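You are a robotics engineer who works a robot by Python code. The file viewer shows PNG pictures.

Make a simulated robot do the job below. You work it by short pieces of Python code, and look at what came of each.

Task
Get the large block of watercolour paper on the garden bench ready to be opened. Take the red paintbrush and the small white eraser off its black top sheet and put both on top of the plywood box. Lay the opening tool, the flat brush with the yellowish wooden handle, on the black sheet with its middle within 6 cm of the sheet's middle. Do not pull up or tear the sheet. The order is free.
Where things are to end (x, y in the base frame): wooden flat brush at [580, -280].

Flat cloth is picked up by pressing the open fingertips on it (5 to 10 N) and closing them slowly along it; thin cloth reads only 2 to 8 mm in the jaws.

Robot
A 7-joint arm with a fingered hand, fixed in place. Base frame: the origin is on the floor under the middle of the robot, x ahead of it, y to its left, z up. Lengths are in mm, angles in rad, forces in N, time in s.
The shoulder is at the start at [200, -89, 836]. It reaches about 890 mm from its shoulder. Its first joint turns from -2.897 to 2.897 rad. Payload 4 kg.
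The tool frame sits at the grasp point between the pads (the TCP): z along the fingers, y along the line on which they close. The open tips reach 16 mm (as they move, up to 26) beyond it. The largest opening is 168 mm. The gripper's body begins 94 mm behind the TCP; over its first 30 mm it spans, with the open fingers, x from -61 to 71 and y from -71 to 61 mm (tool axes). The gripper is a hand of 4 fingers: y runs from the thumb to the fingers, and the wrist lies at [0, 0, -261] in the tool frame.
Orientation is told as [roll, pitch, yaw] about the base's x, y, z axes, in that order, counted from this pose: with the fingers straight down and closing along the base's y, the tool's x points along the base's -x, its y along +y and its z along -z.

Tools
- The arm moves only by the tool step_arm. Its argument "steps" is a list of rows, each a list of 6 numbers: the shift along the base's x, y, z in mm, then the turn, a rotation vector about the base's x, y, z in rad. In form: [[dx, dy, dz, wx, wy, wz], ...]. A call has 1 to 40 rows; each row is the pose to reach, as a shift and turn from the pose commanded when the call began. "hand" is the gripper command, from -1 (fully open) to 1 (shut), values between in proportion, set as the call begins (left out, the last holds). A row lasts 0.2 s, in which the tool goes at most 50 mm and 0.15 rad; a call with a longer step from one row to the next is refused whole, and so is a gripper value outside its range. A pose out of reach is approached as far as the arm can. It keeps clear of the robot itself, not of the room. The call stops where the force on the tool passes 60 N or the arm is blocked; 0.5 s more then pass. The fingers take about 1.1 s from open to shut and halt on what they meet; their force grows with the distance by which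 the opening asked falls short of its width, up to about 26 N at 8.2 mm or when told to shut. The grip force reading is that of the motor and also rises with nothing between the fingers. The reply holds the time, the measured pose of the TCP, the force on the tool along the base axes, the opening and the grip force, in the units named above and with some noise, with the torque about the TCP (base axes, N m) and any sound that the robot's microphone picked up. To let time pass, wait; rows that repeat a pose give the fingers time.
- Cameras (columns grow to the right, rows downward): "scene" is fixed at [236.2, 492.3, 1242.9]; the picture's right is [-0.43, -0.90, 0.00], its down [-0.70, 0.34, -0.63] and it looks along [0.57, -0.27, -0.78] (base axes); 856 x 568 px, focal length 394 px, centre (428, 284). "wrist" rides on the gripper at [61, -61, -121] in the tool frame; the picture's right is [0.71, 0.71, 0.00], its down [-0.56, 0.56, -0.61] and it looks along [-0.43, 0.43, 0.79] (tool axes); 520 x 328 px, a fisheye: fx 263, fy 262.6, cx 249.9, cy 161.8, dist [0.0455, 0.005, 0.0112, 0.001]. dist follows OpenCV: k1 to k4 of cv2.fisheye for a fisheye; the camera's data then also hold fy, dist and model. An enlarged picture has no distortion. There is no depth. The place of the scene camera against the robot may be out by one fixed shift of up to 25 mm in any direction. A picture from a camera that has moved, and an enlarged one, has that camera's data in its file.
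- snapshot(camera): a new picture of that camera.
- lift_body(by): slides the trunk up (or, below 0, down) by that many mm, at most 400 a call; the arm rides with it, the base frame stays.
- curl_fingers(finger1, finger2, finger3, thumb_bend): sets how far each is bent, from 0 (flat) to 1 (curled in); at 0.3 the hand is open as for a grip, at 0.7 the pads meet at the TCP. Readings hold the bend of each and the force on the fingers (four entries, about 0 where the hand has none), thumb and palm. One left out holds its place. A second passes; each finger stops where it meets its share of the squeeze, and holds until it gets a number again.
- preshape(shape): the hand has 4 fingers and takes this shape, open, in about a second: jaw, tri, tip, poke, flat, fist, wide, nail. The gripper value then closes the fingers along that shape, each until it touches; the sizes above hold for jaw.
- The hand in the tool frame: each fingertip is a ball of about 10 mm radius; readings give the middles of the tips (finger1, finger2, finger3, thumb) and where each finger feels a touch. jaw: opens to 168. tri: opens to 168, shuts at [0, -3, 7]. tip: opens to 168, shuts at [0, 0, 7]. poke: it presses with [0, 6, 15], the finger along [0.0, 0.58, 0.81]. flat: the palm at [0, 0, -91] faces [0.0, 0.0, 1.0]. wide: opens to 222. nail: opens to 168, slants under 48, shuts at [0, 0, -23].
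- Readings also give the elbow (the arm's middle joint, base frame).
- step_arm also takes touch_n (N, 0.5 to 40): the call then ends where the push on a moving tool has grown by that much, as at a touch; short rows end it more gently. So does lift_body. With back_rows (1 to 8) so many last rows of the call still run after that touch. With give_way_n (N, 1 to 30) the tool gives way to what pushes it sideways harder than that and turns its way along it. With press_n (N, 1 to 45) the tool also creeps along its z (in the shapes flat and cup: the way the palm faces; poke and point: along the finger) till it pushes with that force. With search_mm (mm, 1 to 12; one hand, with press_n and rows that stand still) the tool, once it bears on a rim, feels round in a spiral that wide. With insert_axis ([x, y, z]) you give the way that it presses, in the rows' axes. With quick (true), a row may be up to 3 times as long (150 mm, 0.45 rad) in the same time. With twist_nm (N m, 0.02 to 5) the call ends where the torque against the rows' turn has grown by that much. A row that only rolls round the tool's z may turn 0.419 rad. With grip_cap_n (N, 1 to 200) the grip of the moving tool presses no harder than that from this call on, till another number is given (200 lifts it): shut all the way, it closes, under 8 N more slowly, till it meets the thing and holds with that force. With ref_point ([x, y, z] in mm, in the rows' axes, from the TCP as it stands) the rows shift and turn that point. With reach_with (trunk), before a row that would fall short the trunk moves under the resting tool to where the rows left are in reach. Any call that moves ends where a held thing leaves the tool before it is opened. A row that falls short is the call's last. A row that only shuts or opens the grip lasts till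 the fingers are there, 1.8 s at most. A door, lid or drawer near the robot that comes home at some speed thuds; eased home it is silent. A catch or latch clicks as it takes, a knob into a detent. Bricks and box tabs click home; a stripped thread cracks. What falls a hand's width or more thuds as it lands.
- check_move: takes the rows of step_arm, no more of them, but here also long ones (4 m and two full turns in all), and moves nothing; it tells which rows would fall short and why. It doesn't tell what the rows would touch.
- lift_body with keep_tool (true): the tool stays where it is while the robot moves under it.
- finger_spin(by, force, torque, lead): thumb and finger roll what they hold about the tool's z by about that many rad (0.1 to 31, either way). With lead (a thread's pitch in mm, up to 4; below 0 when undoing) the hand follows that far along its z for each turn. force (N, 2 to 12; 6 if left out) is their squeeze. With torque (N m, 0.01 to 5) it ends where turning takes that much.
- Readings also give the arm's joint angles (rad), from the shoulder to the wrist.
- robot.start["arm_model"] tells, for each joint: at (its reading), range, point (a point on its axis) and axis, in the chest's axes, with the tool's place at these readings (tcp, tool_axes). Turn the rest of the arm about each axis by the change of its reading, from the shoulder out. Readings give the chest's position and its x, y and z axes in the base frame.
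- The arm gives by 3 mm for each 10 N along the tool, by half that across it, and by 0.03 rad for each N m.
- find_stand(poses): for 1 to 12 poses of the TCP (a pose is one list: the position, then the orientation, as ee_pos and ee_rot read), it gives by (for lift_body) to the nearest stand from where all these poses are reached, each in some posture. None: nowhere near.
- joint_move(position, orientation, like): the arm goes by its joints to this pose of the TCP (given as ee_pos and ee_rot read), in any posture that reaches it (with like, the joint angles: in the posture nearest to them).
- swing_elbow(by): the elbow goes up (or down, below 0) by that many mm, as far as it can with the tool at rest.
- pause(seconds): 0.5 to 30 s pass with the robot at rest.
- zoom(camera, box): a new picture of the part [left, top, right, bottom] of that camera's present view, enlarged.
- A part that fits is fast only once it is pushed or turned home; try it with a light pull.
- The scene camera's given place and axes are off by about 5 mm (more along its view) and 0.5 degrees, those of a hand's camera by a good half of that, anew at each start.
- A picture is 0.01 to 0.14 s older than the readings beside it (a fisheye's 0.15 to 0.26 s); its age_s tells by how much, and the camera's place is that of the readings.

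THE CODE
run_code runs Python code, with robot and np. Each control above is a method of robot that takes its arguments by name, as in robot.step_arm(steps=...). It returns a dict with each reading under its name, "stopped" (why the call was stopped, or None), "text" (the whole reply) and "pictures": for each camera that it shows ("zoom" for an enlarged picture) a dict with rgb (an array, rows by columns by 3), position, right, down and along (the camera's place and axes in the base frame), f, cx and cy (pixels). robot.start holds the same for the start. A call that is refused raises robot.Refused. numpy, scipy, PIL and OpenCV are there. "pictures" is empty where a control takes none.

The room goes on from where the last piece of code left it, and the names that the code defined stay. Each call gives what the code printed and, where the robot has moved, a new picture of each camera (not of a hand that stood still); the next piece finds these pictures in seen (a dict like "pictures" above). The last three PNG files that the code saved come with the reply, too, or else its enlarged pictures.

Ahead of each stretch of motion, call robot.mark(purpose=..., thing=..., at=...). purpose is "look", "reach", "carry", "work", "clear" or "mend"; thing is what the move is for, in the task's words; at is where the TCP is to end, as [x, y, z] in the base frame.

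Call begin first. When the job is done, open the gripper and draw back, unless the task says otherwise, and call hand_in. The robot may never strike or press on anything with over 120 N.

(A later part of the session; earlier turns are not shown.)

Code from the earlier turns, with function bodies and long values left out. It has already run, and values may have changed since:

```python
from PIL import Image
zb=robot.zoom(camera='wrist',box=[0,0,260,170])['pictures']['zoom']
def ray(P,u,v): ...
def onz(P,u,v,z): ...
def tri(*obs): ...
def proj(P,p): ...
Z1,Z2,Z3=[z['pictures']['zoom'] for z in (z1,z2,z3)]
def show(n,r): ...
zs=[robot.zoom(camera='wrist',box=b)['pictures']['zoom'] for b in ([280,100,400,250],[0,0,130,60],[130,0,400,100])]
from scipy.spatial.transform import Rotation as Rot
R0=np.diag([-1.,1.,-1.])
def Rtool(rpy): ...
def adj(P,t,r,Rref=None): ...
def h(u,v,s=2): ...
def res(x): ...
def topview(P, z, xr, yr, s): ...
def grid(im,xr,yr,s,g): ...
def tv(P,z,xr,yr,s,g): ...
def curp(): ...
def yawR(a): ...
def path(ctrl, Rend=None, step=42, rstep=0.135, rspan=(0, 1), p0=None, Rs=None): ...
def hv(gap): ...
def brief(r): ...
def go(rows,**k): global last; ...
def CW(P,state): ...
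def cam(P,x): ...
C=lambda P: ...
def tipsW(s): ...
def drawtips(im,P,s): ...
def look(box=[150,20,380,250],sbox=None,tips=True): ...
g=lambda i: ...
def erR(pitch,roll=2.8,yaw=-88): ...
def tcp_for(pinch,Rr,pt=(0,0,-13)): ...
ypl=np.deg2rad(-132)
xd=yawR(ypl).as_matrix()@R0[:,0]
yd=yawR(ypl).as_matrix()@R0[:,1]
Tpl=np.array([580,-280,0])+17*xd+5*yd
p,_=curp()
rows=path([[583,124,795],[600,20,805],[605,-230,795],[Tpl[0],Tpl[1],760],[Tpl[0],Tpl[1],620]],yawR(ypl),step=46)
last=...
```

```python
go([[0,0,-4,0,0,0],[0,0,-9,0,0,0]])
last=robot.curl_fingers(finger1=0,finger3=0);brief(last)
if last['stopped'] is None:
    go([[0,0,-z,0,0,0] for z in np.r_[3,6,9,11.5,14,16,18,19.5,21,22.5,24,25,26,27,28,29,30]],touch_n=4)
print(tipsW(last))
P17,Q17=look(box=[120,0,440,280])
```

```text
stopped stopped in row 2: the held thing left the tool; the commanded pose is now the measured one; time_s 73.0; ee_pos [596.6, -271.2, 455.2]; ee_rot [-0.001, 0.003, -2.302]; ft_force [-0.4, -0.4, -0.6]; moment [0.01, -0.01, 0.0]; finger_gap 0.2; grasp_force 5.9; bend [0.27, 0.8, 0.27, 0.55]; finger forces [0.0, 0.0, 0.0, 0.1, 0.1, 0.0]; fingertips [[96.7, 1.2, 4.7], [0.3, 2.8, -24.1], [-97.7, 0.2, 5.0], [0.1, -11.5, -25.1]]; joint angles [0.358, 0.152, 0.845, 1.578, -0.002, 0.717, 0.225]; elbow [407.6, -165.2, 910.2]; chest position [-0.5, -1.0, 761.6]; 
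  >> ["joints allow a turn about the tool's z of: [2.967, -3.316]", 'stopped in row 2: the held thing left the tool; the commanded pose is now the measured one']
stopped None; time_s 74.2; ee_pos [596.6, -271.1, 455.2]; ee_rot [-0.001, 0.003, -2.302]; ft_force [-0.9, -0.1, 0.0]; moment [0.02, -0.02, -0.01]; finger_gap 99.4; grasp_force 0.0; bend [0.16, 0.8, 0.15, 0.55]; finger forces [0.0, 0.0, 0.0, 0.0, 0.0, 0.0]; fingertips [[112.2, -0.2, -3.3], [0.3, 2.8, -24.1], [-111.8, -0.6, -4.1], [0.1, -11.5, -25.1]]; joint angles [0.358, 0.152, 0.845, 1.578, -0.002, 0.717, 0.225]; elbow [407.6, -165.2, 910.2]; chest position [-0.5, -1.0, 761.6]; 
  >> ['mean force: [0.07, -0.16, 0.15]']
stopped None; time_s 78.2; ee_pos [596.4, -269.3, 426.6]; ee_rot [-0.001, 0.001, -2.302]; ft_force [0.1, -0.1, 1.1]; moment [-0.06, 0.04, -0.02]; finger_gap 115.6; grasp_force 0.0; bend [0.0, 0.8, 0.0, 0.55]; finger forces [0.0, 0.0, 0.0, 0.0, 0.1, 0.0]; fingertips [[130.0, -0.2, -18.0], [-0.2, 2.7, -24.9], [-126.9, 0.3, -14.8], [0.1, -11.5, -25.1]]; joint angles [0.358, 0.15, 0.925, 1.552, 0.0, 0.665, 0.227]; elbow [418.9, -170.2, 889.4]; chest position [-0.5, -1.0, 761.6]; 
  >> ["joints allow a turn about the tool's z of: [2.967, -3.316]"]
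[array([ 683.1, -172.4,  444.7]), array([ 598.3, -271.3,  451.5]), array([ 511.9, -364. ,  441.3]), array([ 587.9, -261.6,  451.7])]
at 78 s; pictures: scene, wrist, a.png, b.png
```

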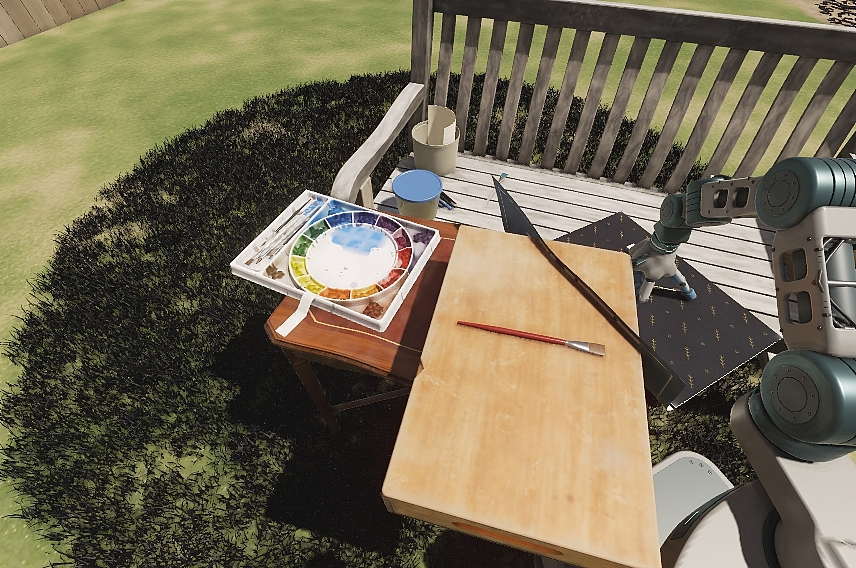

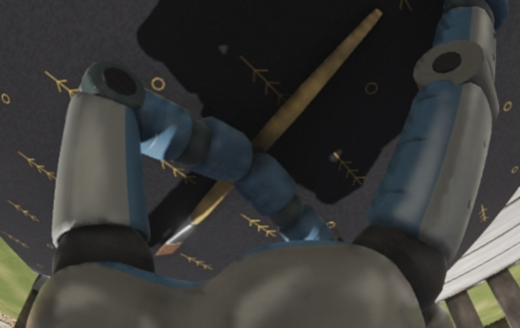

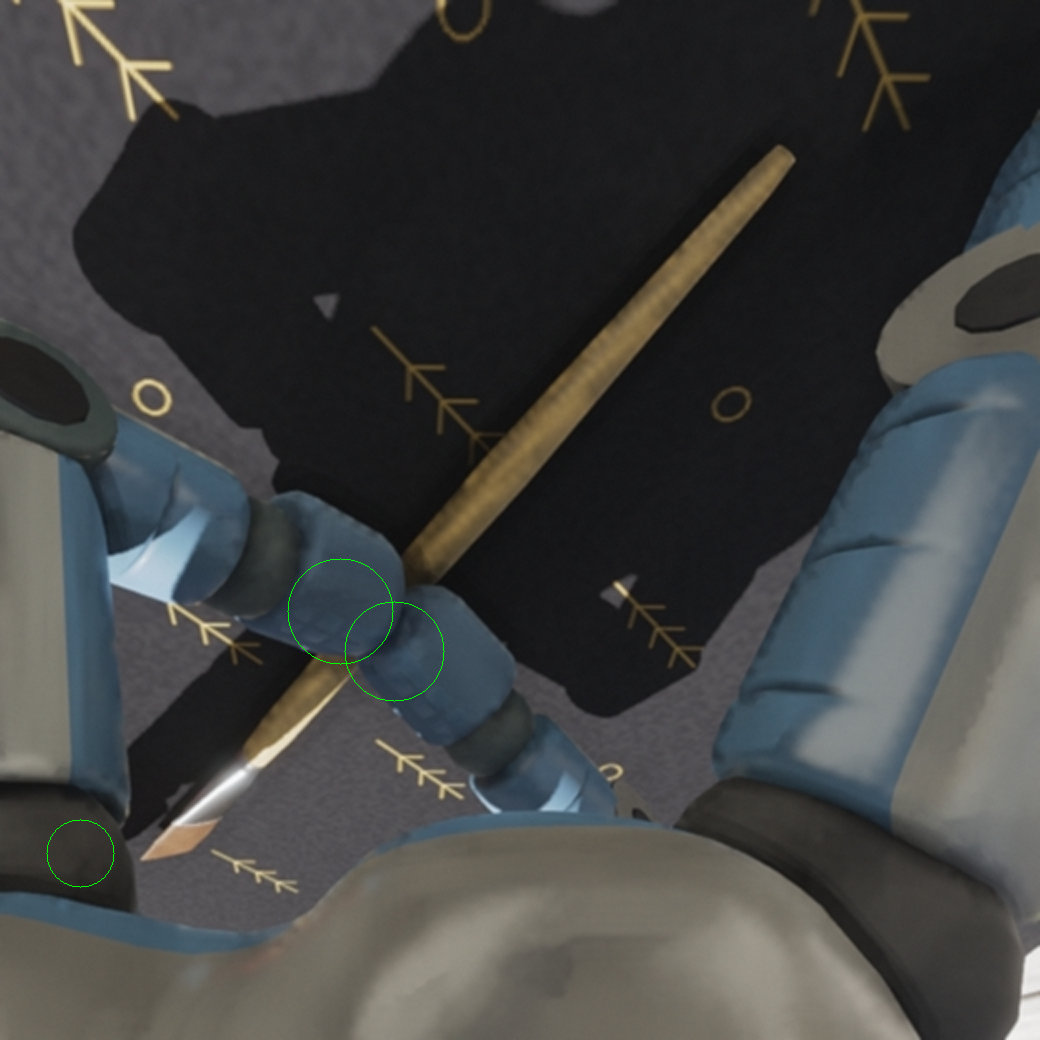

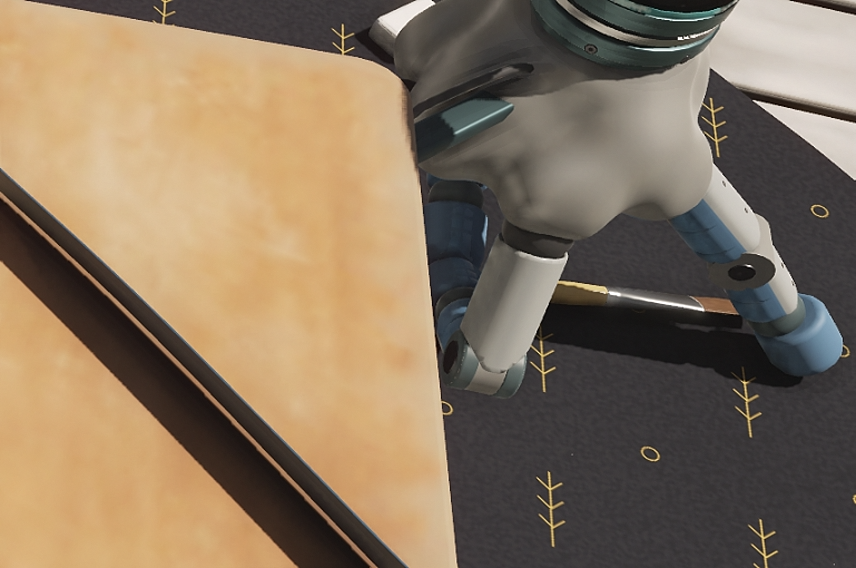

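```python
print('flat now',[onz(C(P17),*h(u,v),438) for u,v in[(787,152),(420,570),(250,763),(170,850)]])
for roll,pit in ((2.8,6),(2.8,8),(2.8,9),(2.8,10),(2.8,11),(2.8,12),(1.5,8),(1.5,9),(1.5,10),(0,7),(0,8),(0,9)):
    Rr=erR(pit,roll);t=tcp_for([703,-357,434],Rr)
    p,Rs=curp();rv=(Rr*Rs.inv()).as_rotvec()
    rows=[[0,0,40,0,0,0],[*(t+[0,0,40]-p),*rv],[*(t-p),*rv]]
    print(roll,pit,robot.check_move(steps=rows)['text'].split('fingertips')[0].strip())
```

```text
flat now [array([ 648.1, -188.9,  438. ]), array([ 603.1, -261.2,  438. ]), array([ 563.6, -324.4,  438. ]), array([ 536.4, -366.2,  438. ])]
2.8 6 would fall short: row 2, 3 (row 2: the arm can't take that pose from this posture; short by 5.0 mm and 0.017 rad; no clear posture reaches the last pose from here; it does with the tool turned by [0.017, -0.262, -0.017] rad about the base axes; with reach_with the robot looks for a place from which the rows are in reach)
2.8 8 every row is in reach
2.8 9 every row is in reach
2.8 10 every row is in reach
2.8 11 every row is in reach
2.8 12 every row is in reach
1.5 8 every row is in reach
1.5 9 every row is in reach
1.5 10 every row is in reach
0 7 every row is in reach
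0 8 every row is in reach
0 9 every row is in reach
at 78 s; pictures: scene, wrist
```

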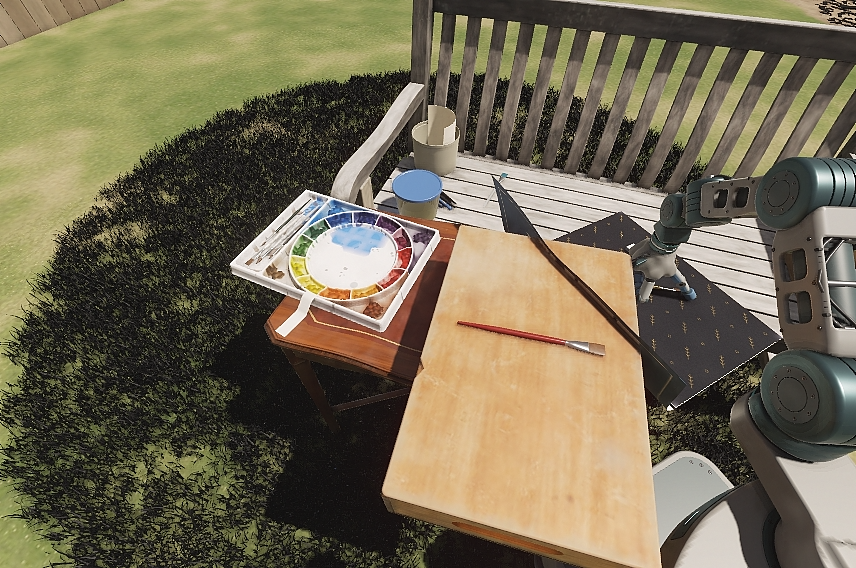

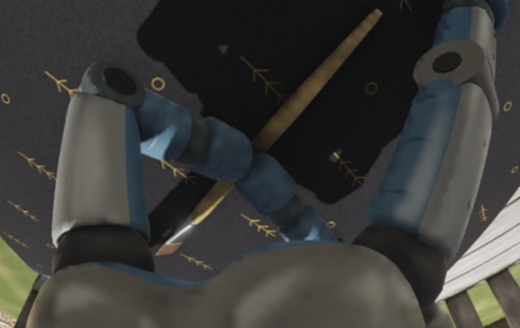

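```python
Re=erR(8.5,2.5,-88);Te=tcp_for([703,-357,434],Re);print(Te)
robot.mark(purpose='reach',thing='white eraser',at=[round(float(v),1) for v in Te])
p,_=curp()
rows=path([[p[0],p[1],475],[650,-315,492],[Te[0],Te[1],485],[Te[0],Te[1],450]],Re,step=30,rspan=(0.18,0.9))
print(len(rows));print(robot.check_move(steps=rows)['text'])
go(rows,hand=hv(28),grip_cap_n=200)
print(tipsW(last))
P18,Q18=look(box=[120,0,440,280],sbox=[590,190,720,310])
Image.fromarray(np.hstack([tv(C(P18),442.5,(660,750),(-400,-310),6,10),tv(C(Z2),442.5,(660,750),(-400,-310),6,10)])).save('c.png')
```

```text
[ 704.9 -356.4  421.2]
10
every row is in reach
fingertips at the last pose, as now bent (base frame): [[697.0, -228.0, 473.0], [704.0, -358.0, 474.0], [708.0, -484.0, 459.0], [689.0, -358.0, 472.0]]
stopped None; time_s 80.7; ee_pos [704.2, -357.8, 450.1]; ee_rot [0.153, 0.039, -1.531]; ft_force [0.8, -0.7, 0.5]; moment [0.01, -0.03, 0.01]; finger_gap 27.8; grasp_force 0.0; bend [0.05, 0.71, 0.05, 0.46]; finger forces [0.0, 0.1, 0.0, 0.0, 0.0, 0.0]; fingertips [[124.2, -0.5, -13.2], [-0.1, 23.8, -23.0], [-124.3, -0.3, -13.2], [0.2, -23.7, -23.1]]; joint angles [0.543, 0.042, 1.379, 0.562, -0.262, 1.084, -0.384]; elbow [420.9, -230.0, 776.3]; chest position [-0.5, -1.1, 761.6]; 
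  >> ["joints allow a turn about the tool's z of: [3.316, -2.793]"]
[array([ 696.8, -234.4,  467.9]), array([ 724.2, -358.1,  476.4]), array([ 706.9, -482.5,  458.2]), array([ 677.3, -359.4,  469.3])]
at 81 s; pictures: scene, wrist, a.png, b.png, c.png
```

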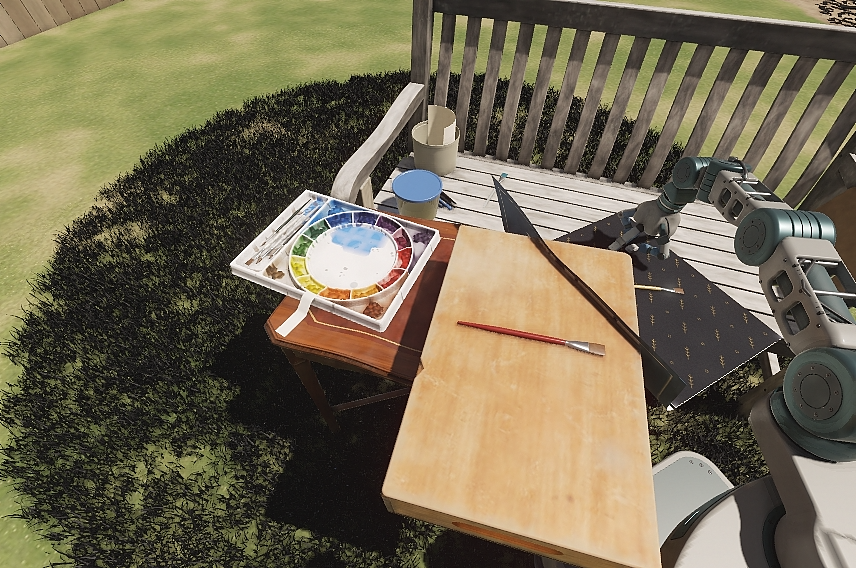

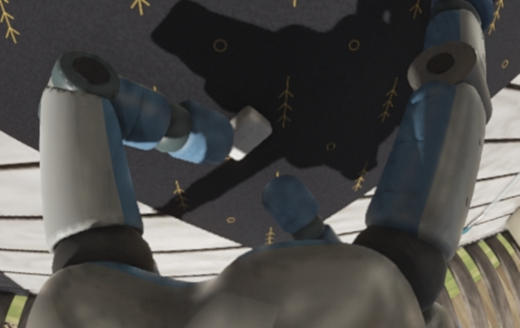

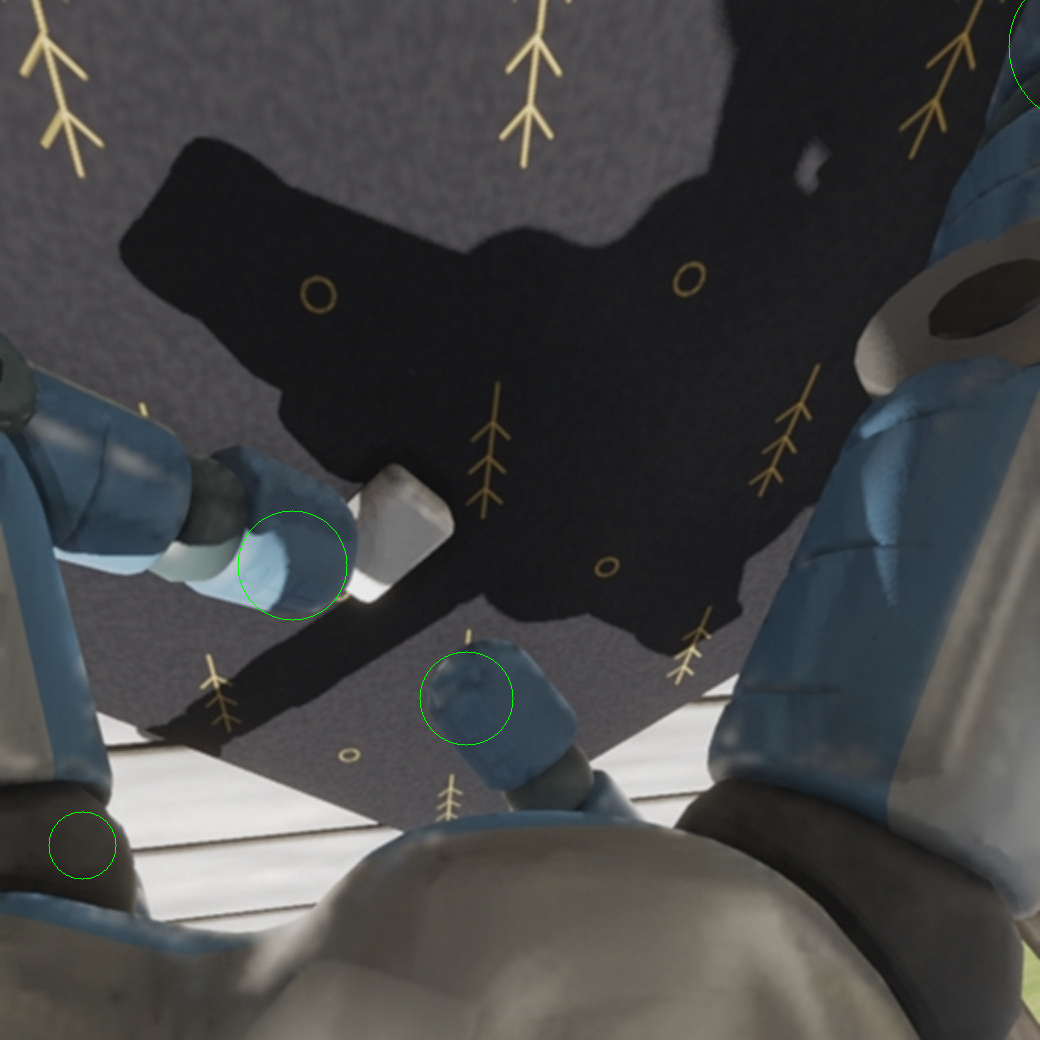

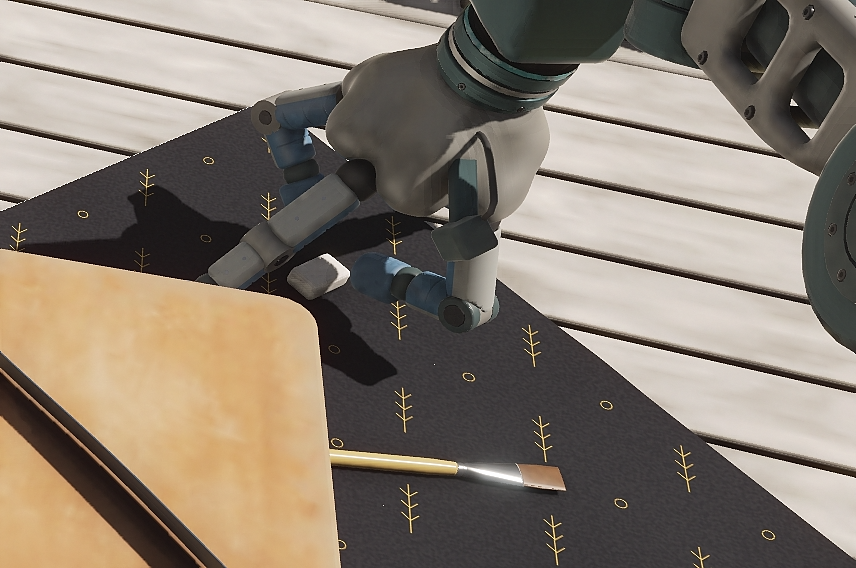

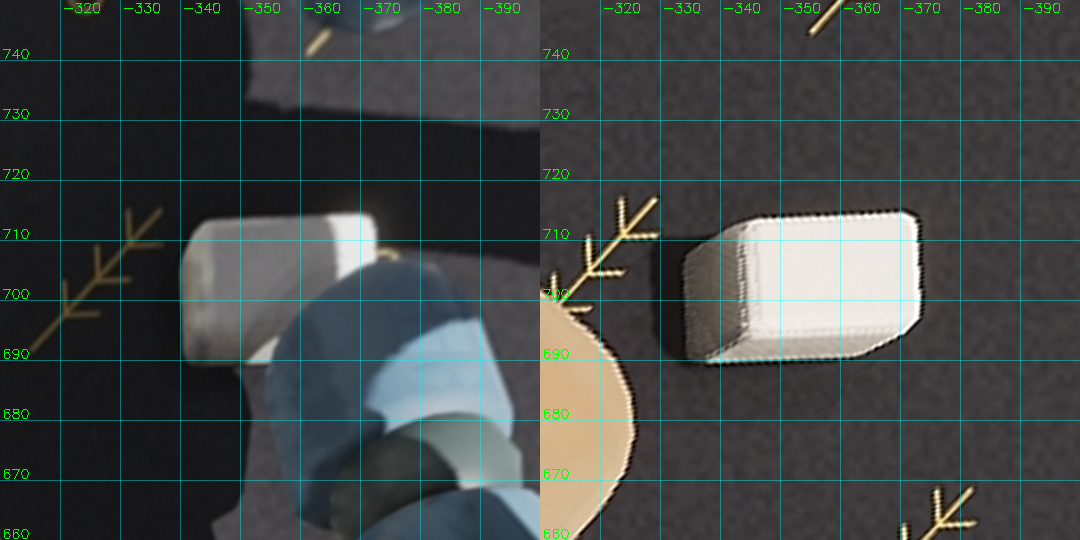

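```python
rows=[[1,0,-6,0,0,0],[2.3,0,-13,0,0,0],[2.3,0,-18,0,0,0]]+[[2.3,0,-z,0,0,0] for z in(21,23,25,27,29,31)]
go(rows,touch_n=3)
print(tipsW(last))
P19,Q19=look(box=[170,60,340,230],sbox=[605,215,675,275])
```

```text
stopped stopped in row 9: the force on the tool changed by as much as was asked; the commanded pose now lies on the row's line, as far along as the tool got; time_s 83.1; ee_pos [704.6, -356.3, 423.8]; ee_rot [0.153, 0.041, -1.534]; ft_force [-0.2, 0.1, 0.0]; moment [0.09, 0.01, 0.02]; finger_gap 27.9; grasp_force 0.0; bend [0.04, 0.71, 0.05, 0.46]; finger forces [0.2, 0.0, 0.0, 0.0, 0.0, 0.0]; fingertips [[125.1, -0.3, -13.0], [-0.1, 23.8, -23.0], [-124.3, -0.3, -13.2], [0.2, -23.7, -23.1]]; joint angles [0.545, 0.042, 1.553, 0.332, -0.3, 1.138, -0.342]; elbow [422.3, -229.4, 734.4]; chest position [-0.0, 0.6, 765.1]; 
  >> ["joints allow a turn about the tool's z of: [3.316, -2.618]", "stopped in row 9: the force on the tool changed by as much as was asked; the commanded pose now lies on the row's line, as far along as the tool got"]
[array([ 697.7, -232. ,  441.7]), array([ 724.6, -356.7,  450.1]), array([ 706.9, -481. ,  431.7]), array([ 677.7, -357.9,  443. ])]
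at 83 s; pictures: scene, wrist, a.png, b.png
```

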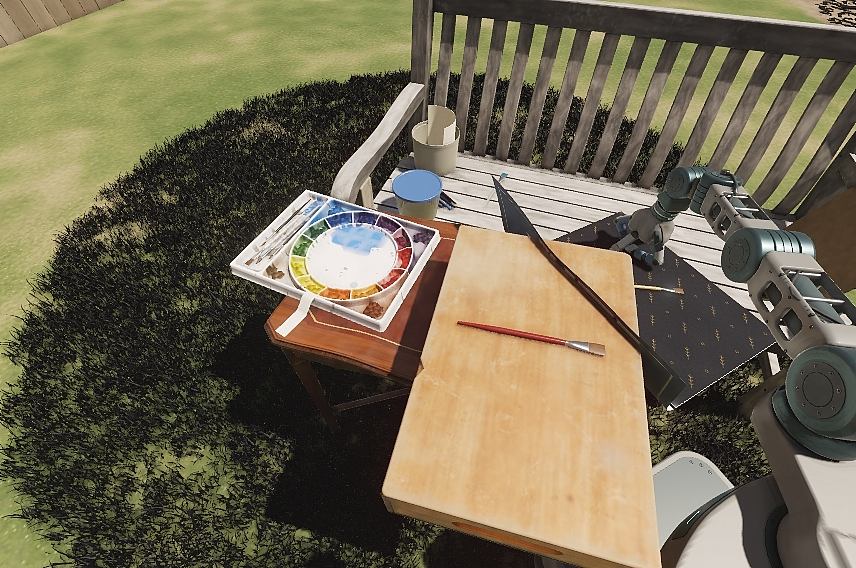

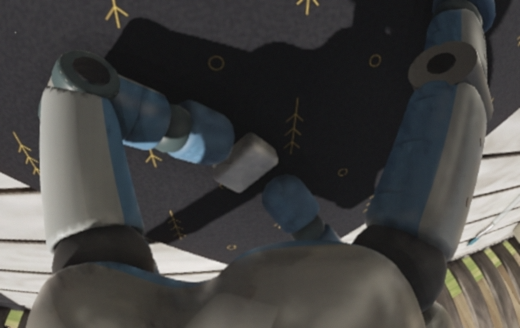

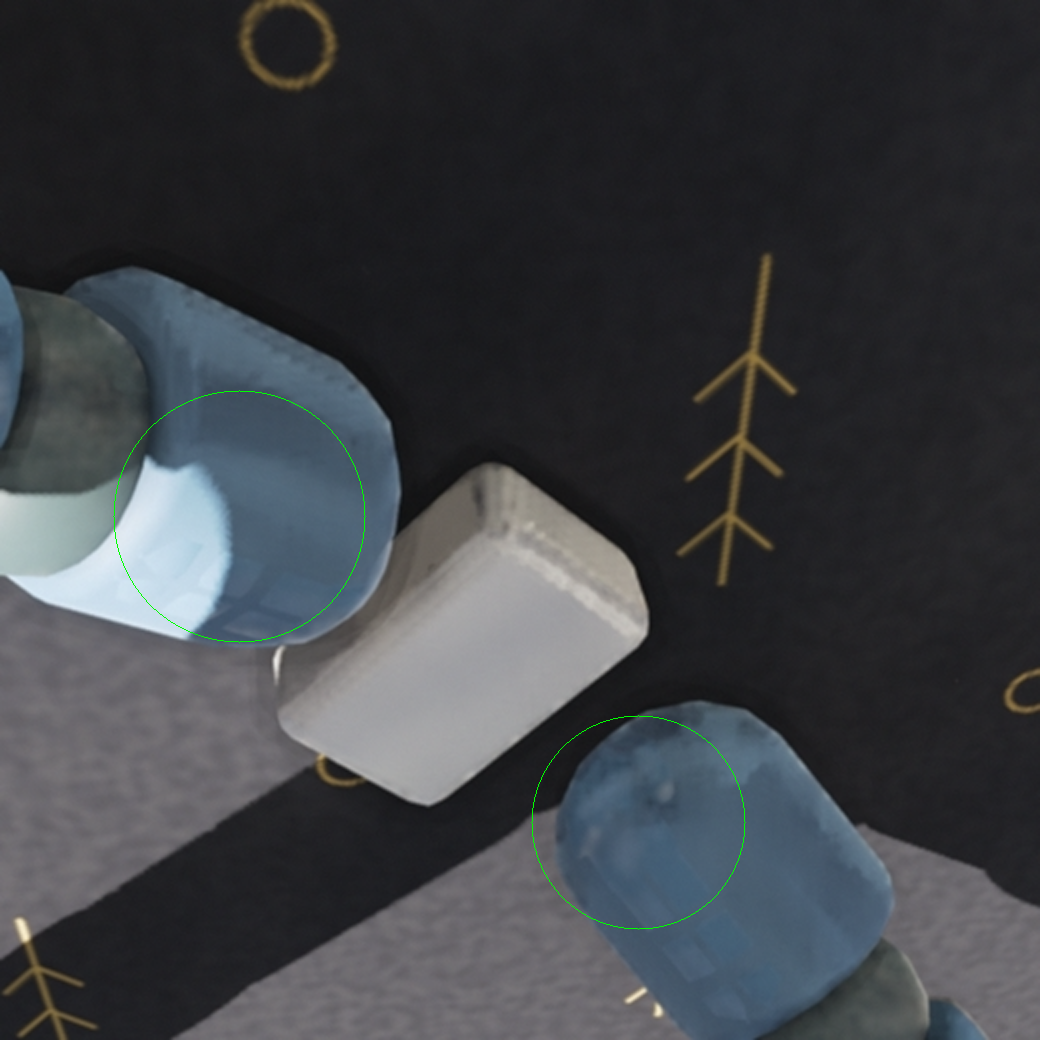

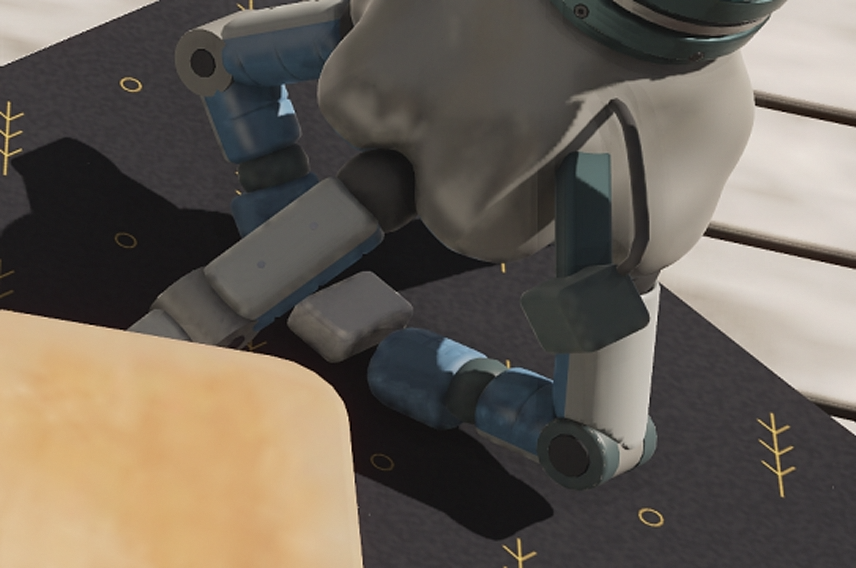

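```python
go([[0,0,0,0,0,0]]*3,press_n=6)
go([[0,0,0,0,0,0]]*3,hand=1,grip_cap_n=5,press_n=7)
print(tipsW(last))
P19,Q19=look(box=[170,60,340,230],sbox=[605,215,675,275])
```

```text
stopped None; time_s 83.8; ee_pos [705.2, -357.2, 422.6]; ee_rot [0.153, 0.041, -1.535]; ft_force [1.9, -1.6, 4.3]; moment [0.46, 0.06, -0.14]; finger_gap 27.9; grasp_force 0.2; bend [0.02, 0.71, 0.05, 0.47]; finger forces [0.2, 0.0, 0.1, 0.1, 0.0, 0.0]; fingertips [[125.2, 0.3, -14.3], [-0.1, 23.8, -23.0], [-124.3, -0.3, -13.2], [-0.5, -23.3, -22.7]]; joint angles [0.539, 0.049, 1.548, 0.347, -0.295, 1.131, -0.346]; elbow [422.1, -227.8, 736.0]; chest position [-0.1, 0.7, 765.2]; 
  >> ['mean force: [0.99, -1.19, 3.06]', "joints allow a turn about the tool's z of: [3.316, -2.618]"]
stopped None; time_s 85.2; ee_pos [705.5, -356.4, 424.1]; ee_rot [0.153, 0.041, -1.533]; ft_force [-1.2, 1.2, 9.7]; moment [0.36, 0.04, -0.04]; finger_gap 14.5; grasp_force 5.2; bend [0.04, 0.74, 0.08, 0.53]; finger forces [0.3, 4.5, 3.4, 0.1, 5.0, 0.0]; fingertips [[123.7, 0.4, -13.1], [-0.2, 17.9, -22.3], [-119.8, 1.2, -9.5], [0.6, -16.6, -23.3]]; joint angles [0.539, 0.049, 1.545, 0.351, -0.295, 1.129, -0.347]; elbow [420.0, -230.7, 735.5]; chest position [-0.5, 0.9, 765.2]; 
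  >> ['mean force: [0.08, -0.88, 8.42]', 'touch: [-, [-0.1, 10.2, -19.2], [-121.5, -0.4, -2.4], [0.5, -9.3, -22.1]]', "joints allow a turn about the tool's z of: [3.316, -2.618]"]
[array([ 699.2, -233.5,  442.2]), array([ 719.8, -357.1,  448.8]), array([ 709.8, -476.4,  428.8]), array([ 685.6, -357.4,  444.6])]
at 85 s; pictures: scene, wrist, a.png, b.png
```

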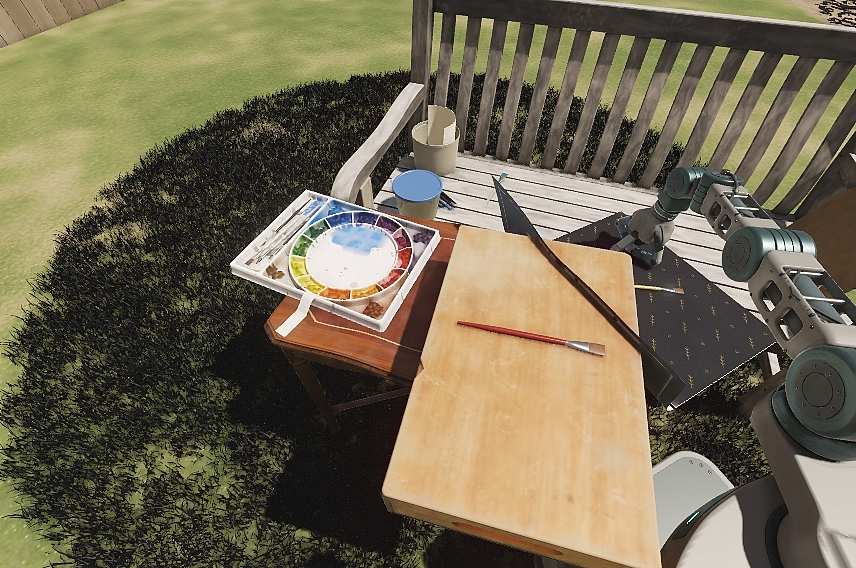

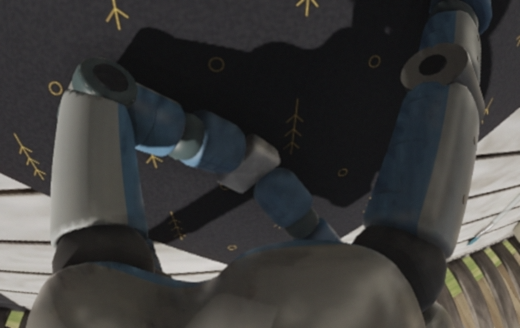

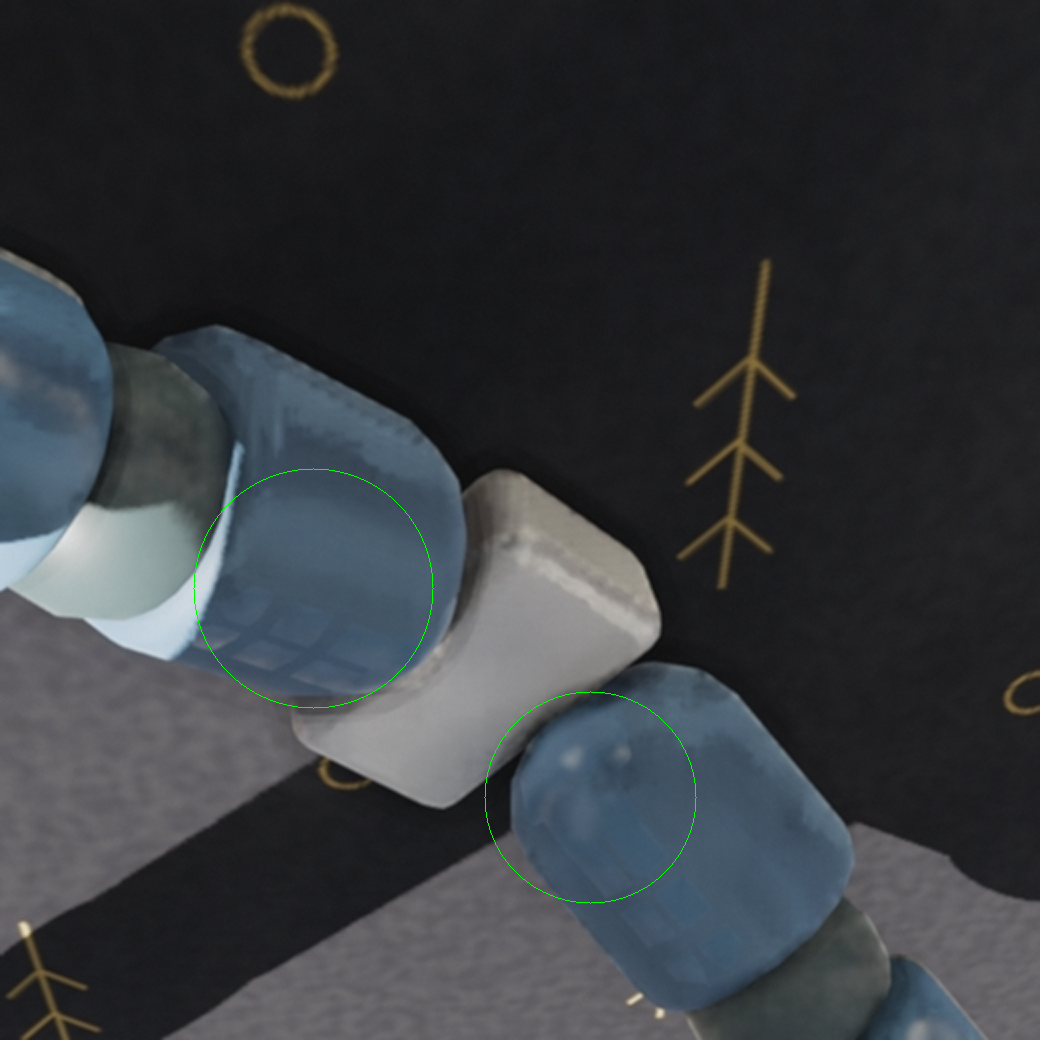

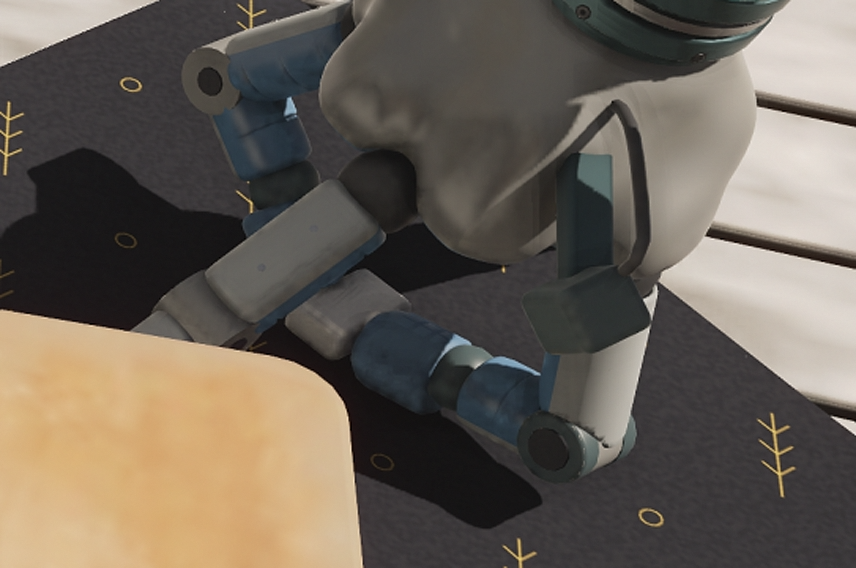

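```python
robot.mark(purpose='carry',thing='white eraser',at=[560,165,706])
go([[-k*0.1,k*0.05,k,0,0,0] for k in(4,10,18,26,34)])
P20,Q20=look(box=[170,60,340,230],sbox=[605,205,675,265])
```

```text
stopped None; time_s 86.7; ee_pos [704.0, -354.3, 453.3]; ee_rot [0.151, 0.036, -1.532]; ft_force [0.1, -0.5, 0.8]; moment [0.0, -0.02, 0.01]; finger_gap 14.5; grasp_force 5.2; bend [0.23, 0.74, 0.23, 0.53]; finger forces [0.0, 4.5, 0.0, 0.1, 4.9, 0.0]; fingertips [[102.4, -0.2, 1.7], [-0.2, 17.9, -22.3], [-102.9, 0.2, 1.7], [0.6, -16.6, -23.3]]; joint angles [0.559, 0.009, 1.37, 0.6, -0.232, 1.054, -0.396]; elbow [423.7, -228.1, 790.5]; chest position [0.2, 0.6, 771.1]; 
  >> ['touch: [-, [0.2, 10.8, -20.4], -, [0.6, -8.9, -21.4]]', "joints allow a turn about the tool's z of: [3.316, -2.793]"]
at 87 s; pictures: scene, wrist, a.png, b.png
```

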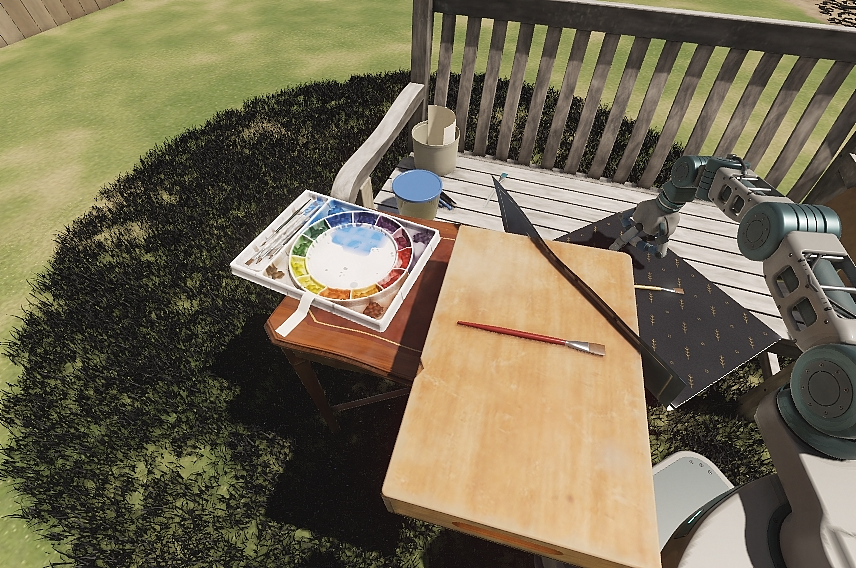

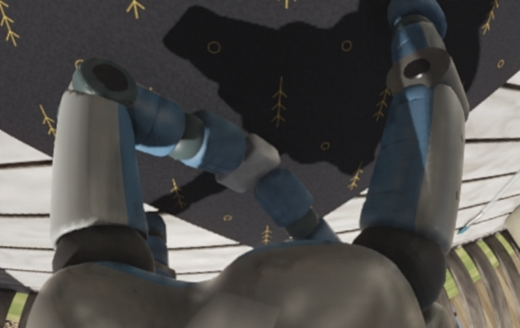

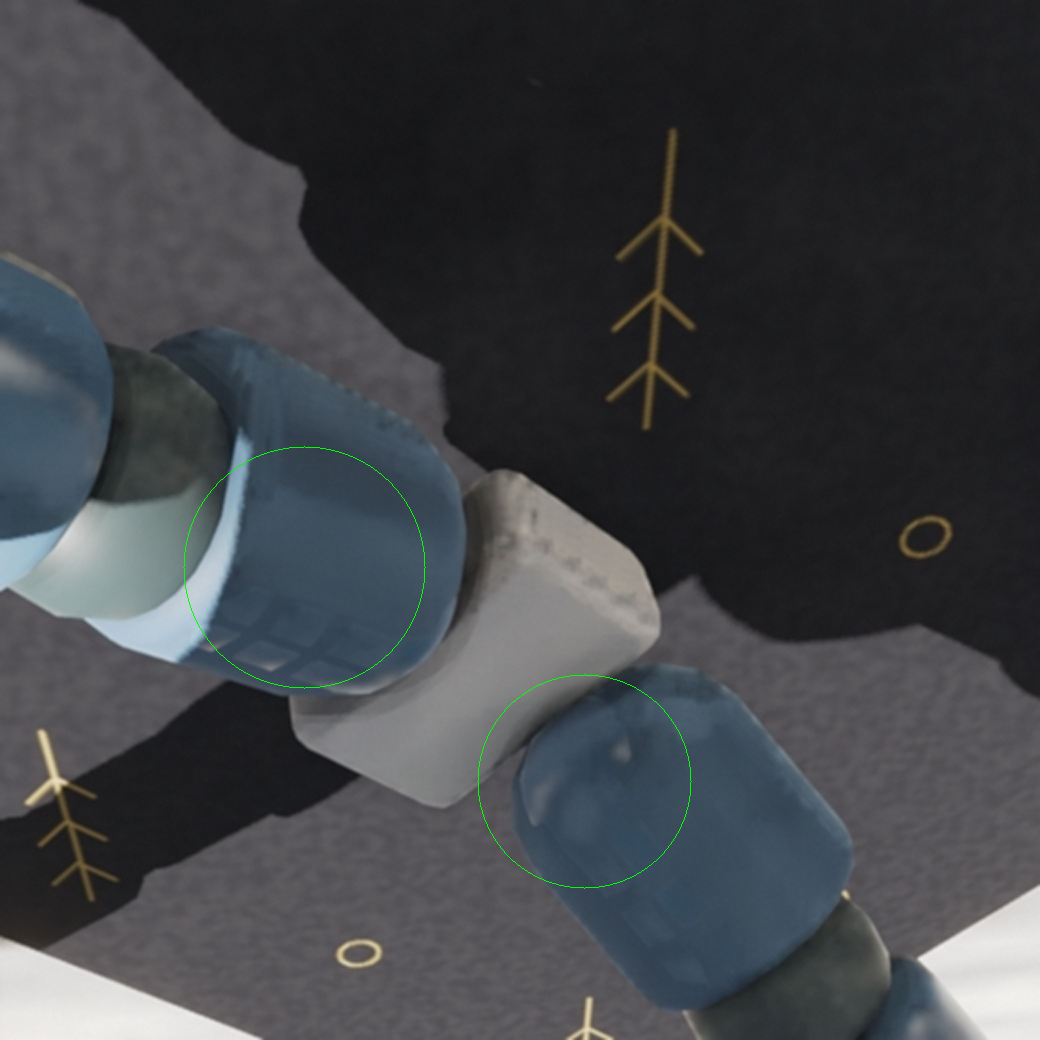

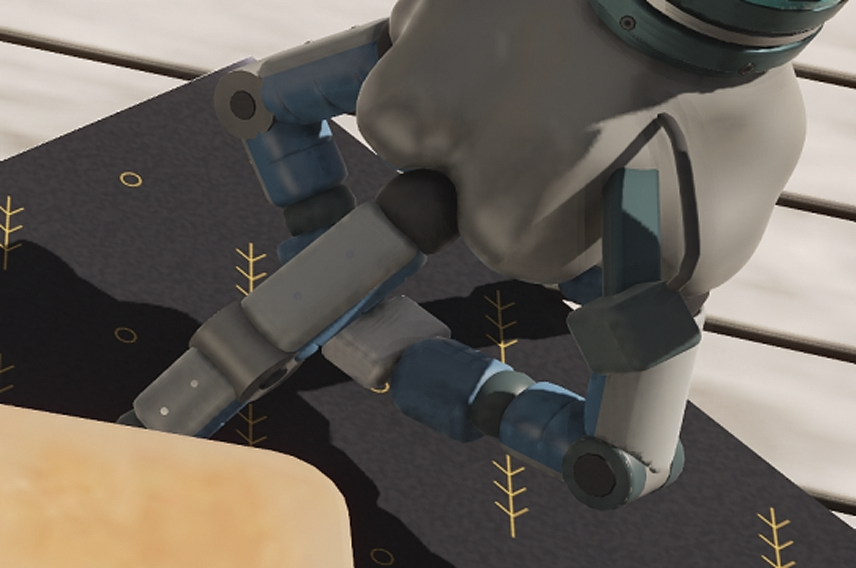

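```python
last=robot.lift_body(by=146);brief(last)
Rp=yawR(np.deg2rad(-44))*erR(8.5,0,-88)
Tp=tcp_for([560,140,713.5],Rp,(0,0,-9));print(Tp)
robot.mark(purpose='carry',thing='white eraser',at=[round(float(v),1) for v in Tp])
rows=path([[680,-345,720],[640,-290,810],[590,-40,820],[Tp[0],Tp[1],810],[Tp[0],Tp[1],733]],Rp,step=46,rspan=(0.1,0.85))
p,_=curp();print(len(rows));print((np.array(rows)[:,:3]+p))
c=robot.check_move(steps=rows);print(c['text'])
if c['text'].startswith('every') and last['finger forces'][1]>2:
    go(rows)
    print(tipsW(last))
    P21,Q21=look(box=[120,0,440,280])
```

```text
stopped None; time_s 89.3; ee_pos [703.7, -352.2, 598.9]; ee_rot [0.151, 0.036, -1.532]; ft_force [-0.3, 0.2, -0.8]; moment [-0.05, 0.0, 0.03]; finger_gap 14.5; grasp_force 5.0; bend [0.24, 0.74, 0.23, 0.53]; finger forces [0.1, 4.4, 0.1, 0.0, 4.9, 0.0]; fingertips [[101.7, 0.1, 1.7], [-0.2, 17.9, -22.3], [-101.6, 0.3, 1.6], [0.6, -16.6, -23.3]]; joint angles [0.572, -0.009, 1.363, 0.607, -0.23, 1.054, -0.393]; elbow [421.8, -229.5, 933.7]; chest position [-0.2, -0.4, 916.2]; 
  >> ['touch: [-, [-0.3, 11.1, -19.6], -, [-0.2, -8.5, -21.4]]']
[561.  139.1 704.6]
19
[[ 699.3 -350.6  620.8]
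 [ 693.6 -347.8  646.9]
 [ 686.5 -342.8  676.7]
 [ 677.6 -334.2  708.9]
 [ 666.7 -319.1  741.3]
 [ 653.9 -294.5  769.8]
 [ 641.1 -260.3  789.9]
 [ 629.5 -220.7  802.5]
 [ 619.3 -178.7  809.9]
 [ 609.9 -135.6  813.9]
 [ 601.4  -92.5  815.6]
 [ 593.5  -50.1  815.9]
 [ 586.1   -9.   815.3]
 [ 579.2   30.3  813.1]
 [ 573.    66.8  807.5]
 [ 567.6   99.   796.7]
 [ 563.5  123.5  778.5]
 [ 561.4  136.2  755.1]
 [ 561.   139.1  733. ]]
every row is in reach
fingertips at the last pose, as now bent (base frame): [[629.0, 214.0, 731.0], [572.0, 128.0, 759.0], [493.0, 62.0, 732.0], [547.0, 151.0, 754.0]]
stopped None; time_s 93.6; ee_pos [560.2, 137.4, 733.9]; ee_rot [0.149, -0.004, -2.306]; ft_force [0.3, 0.7, 0.1]; moment [0.03, 0.03, 0.04]; finger_gap 14.3; grasp_force 4.4; bend [0.24, 0.74, 0.24, 0.53]; finger forces [0.1, 3.9, 0.1, 0.0, 4.5, 0.1]; fingertips [[101.7, 0.1, 1.7], [0.1, 17.3, -23.3], [-101.6, 0.3, 1.6], [0.6, -16.6, -23.3]]; joint angles [-0.213, -0.225, 0.264, 2.058, 0.19, 0.757, 1.037]; elbow [314.9, 80.5, 1158.6]; chest position [-0.2, -0.3, 916.2]; 
  >> ['touch: [-, [0.0, 11.3, -20.1], -, [-0.5, -9.2, -22.4]]', "joints allow a turn about the tool's z of: [2.094, -4.189]"]
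[array([628.7, 212.6, 731.8]), array([570.5, 128.4, 759.5]), array([492.4,  61.7, 732.8]), array([545.9, 151.2, 754.5])]
at 94 s; pictures: scene, wrist, a.png, b.png
```

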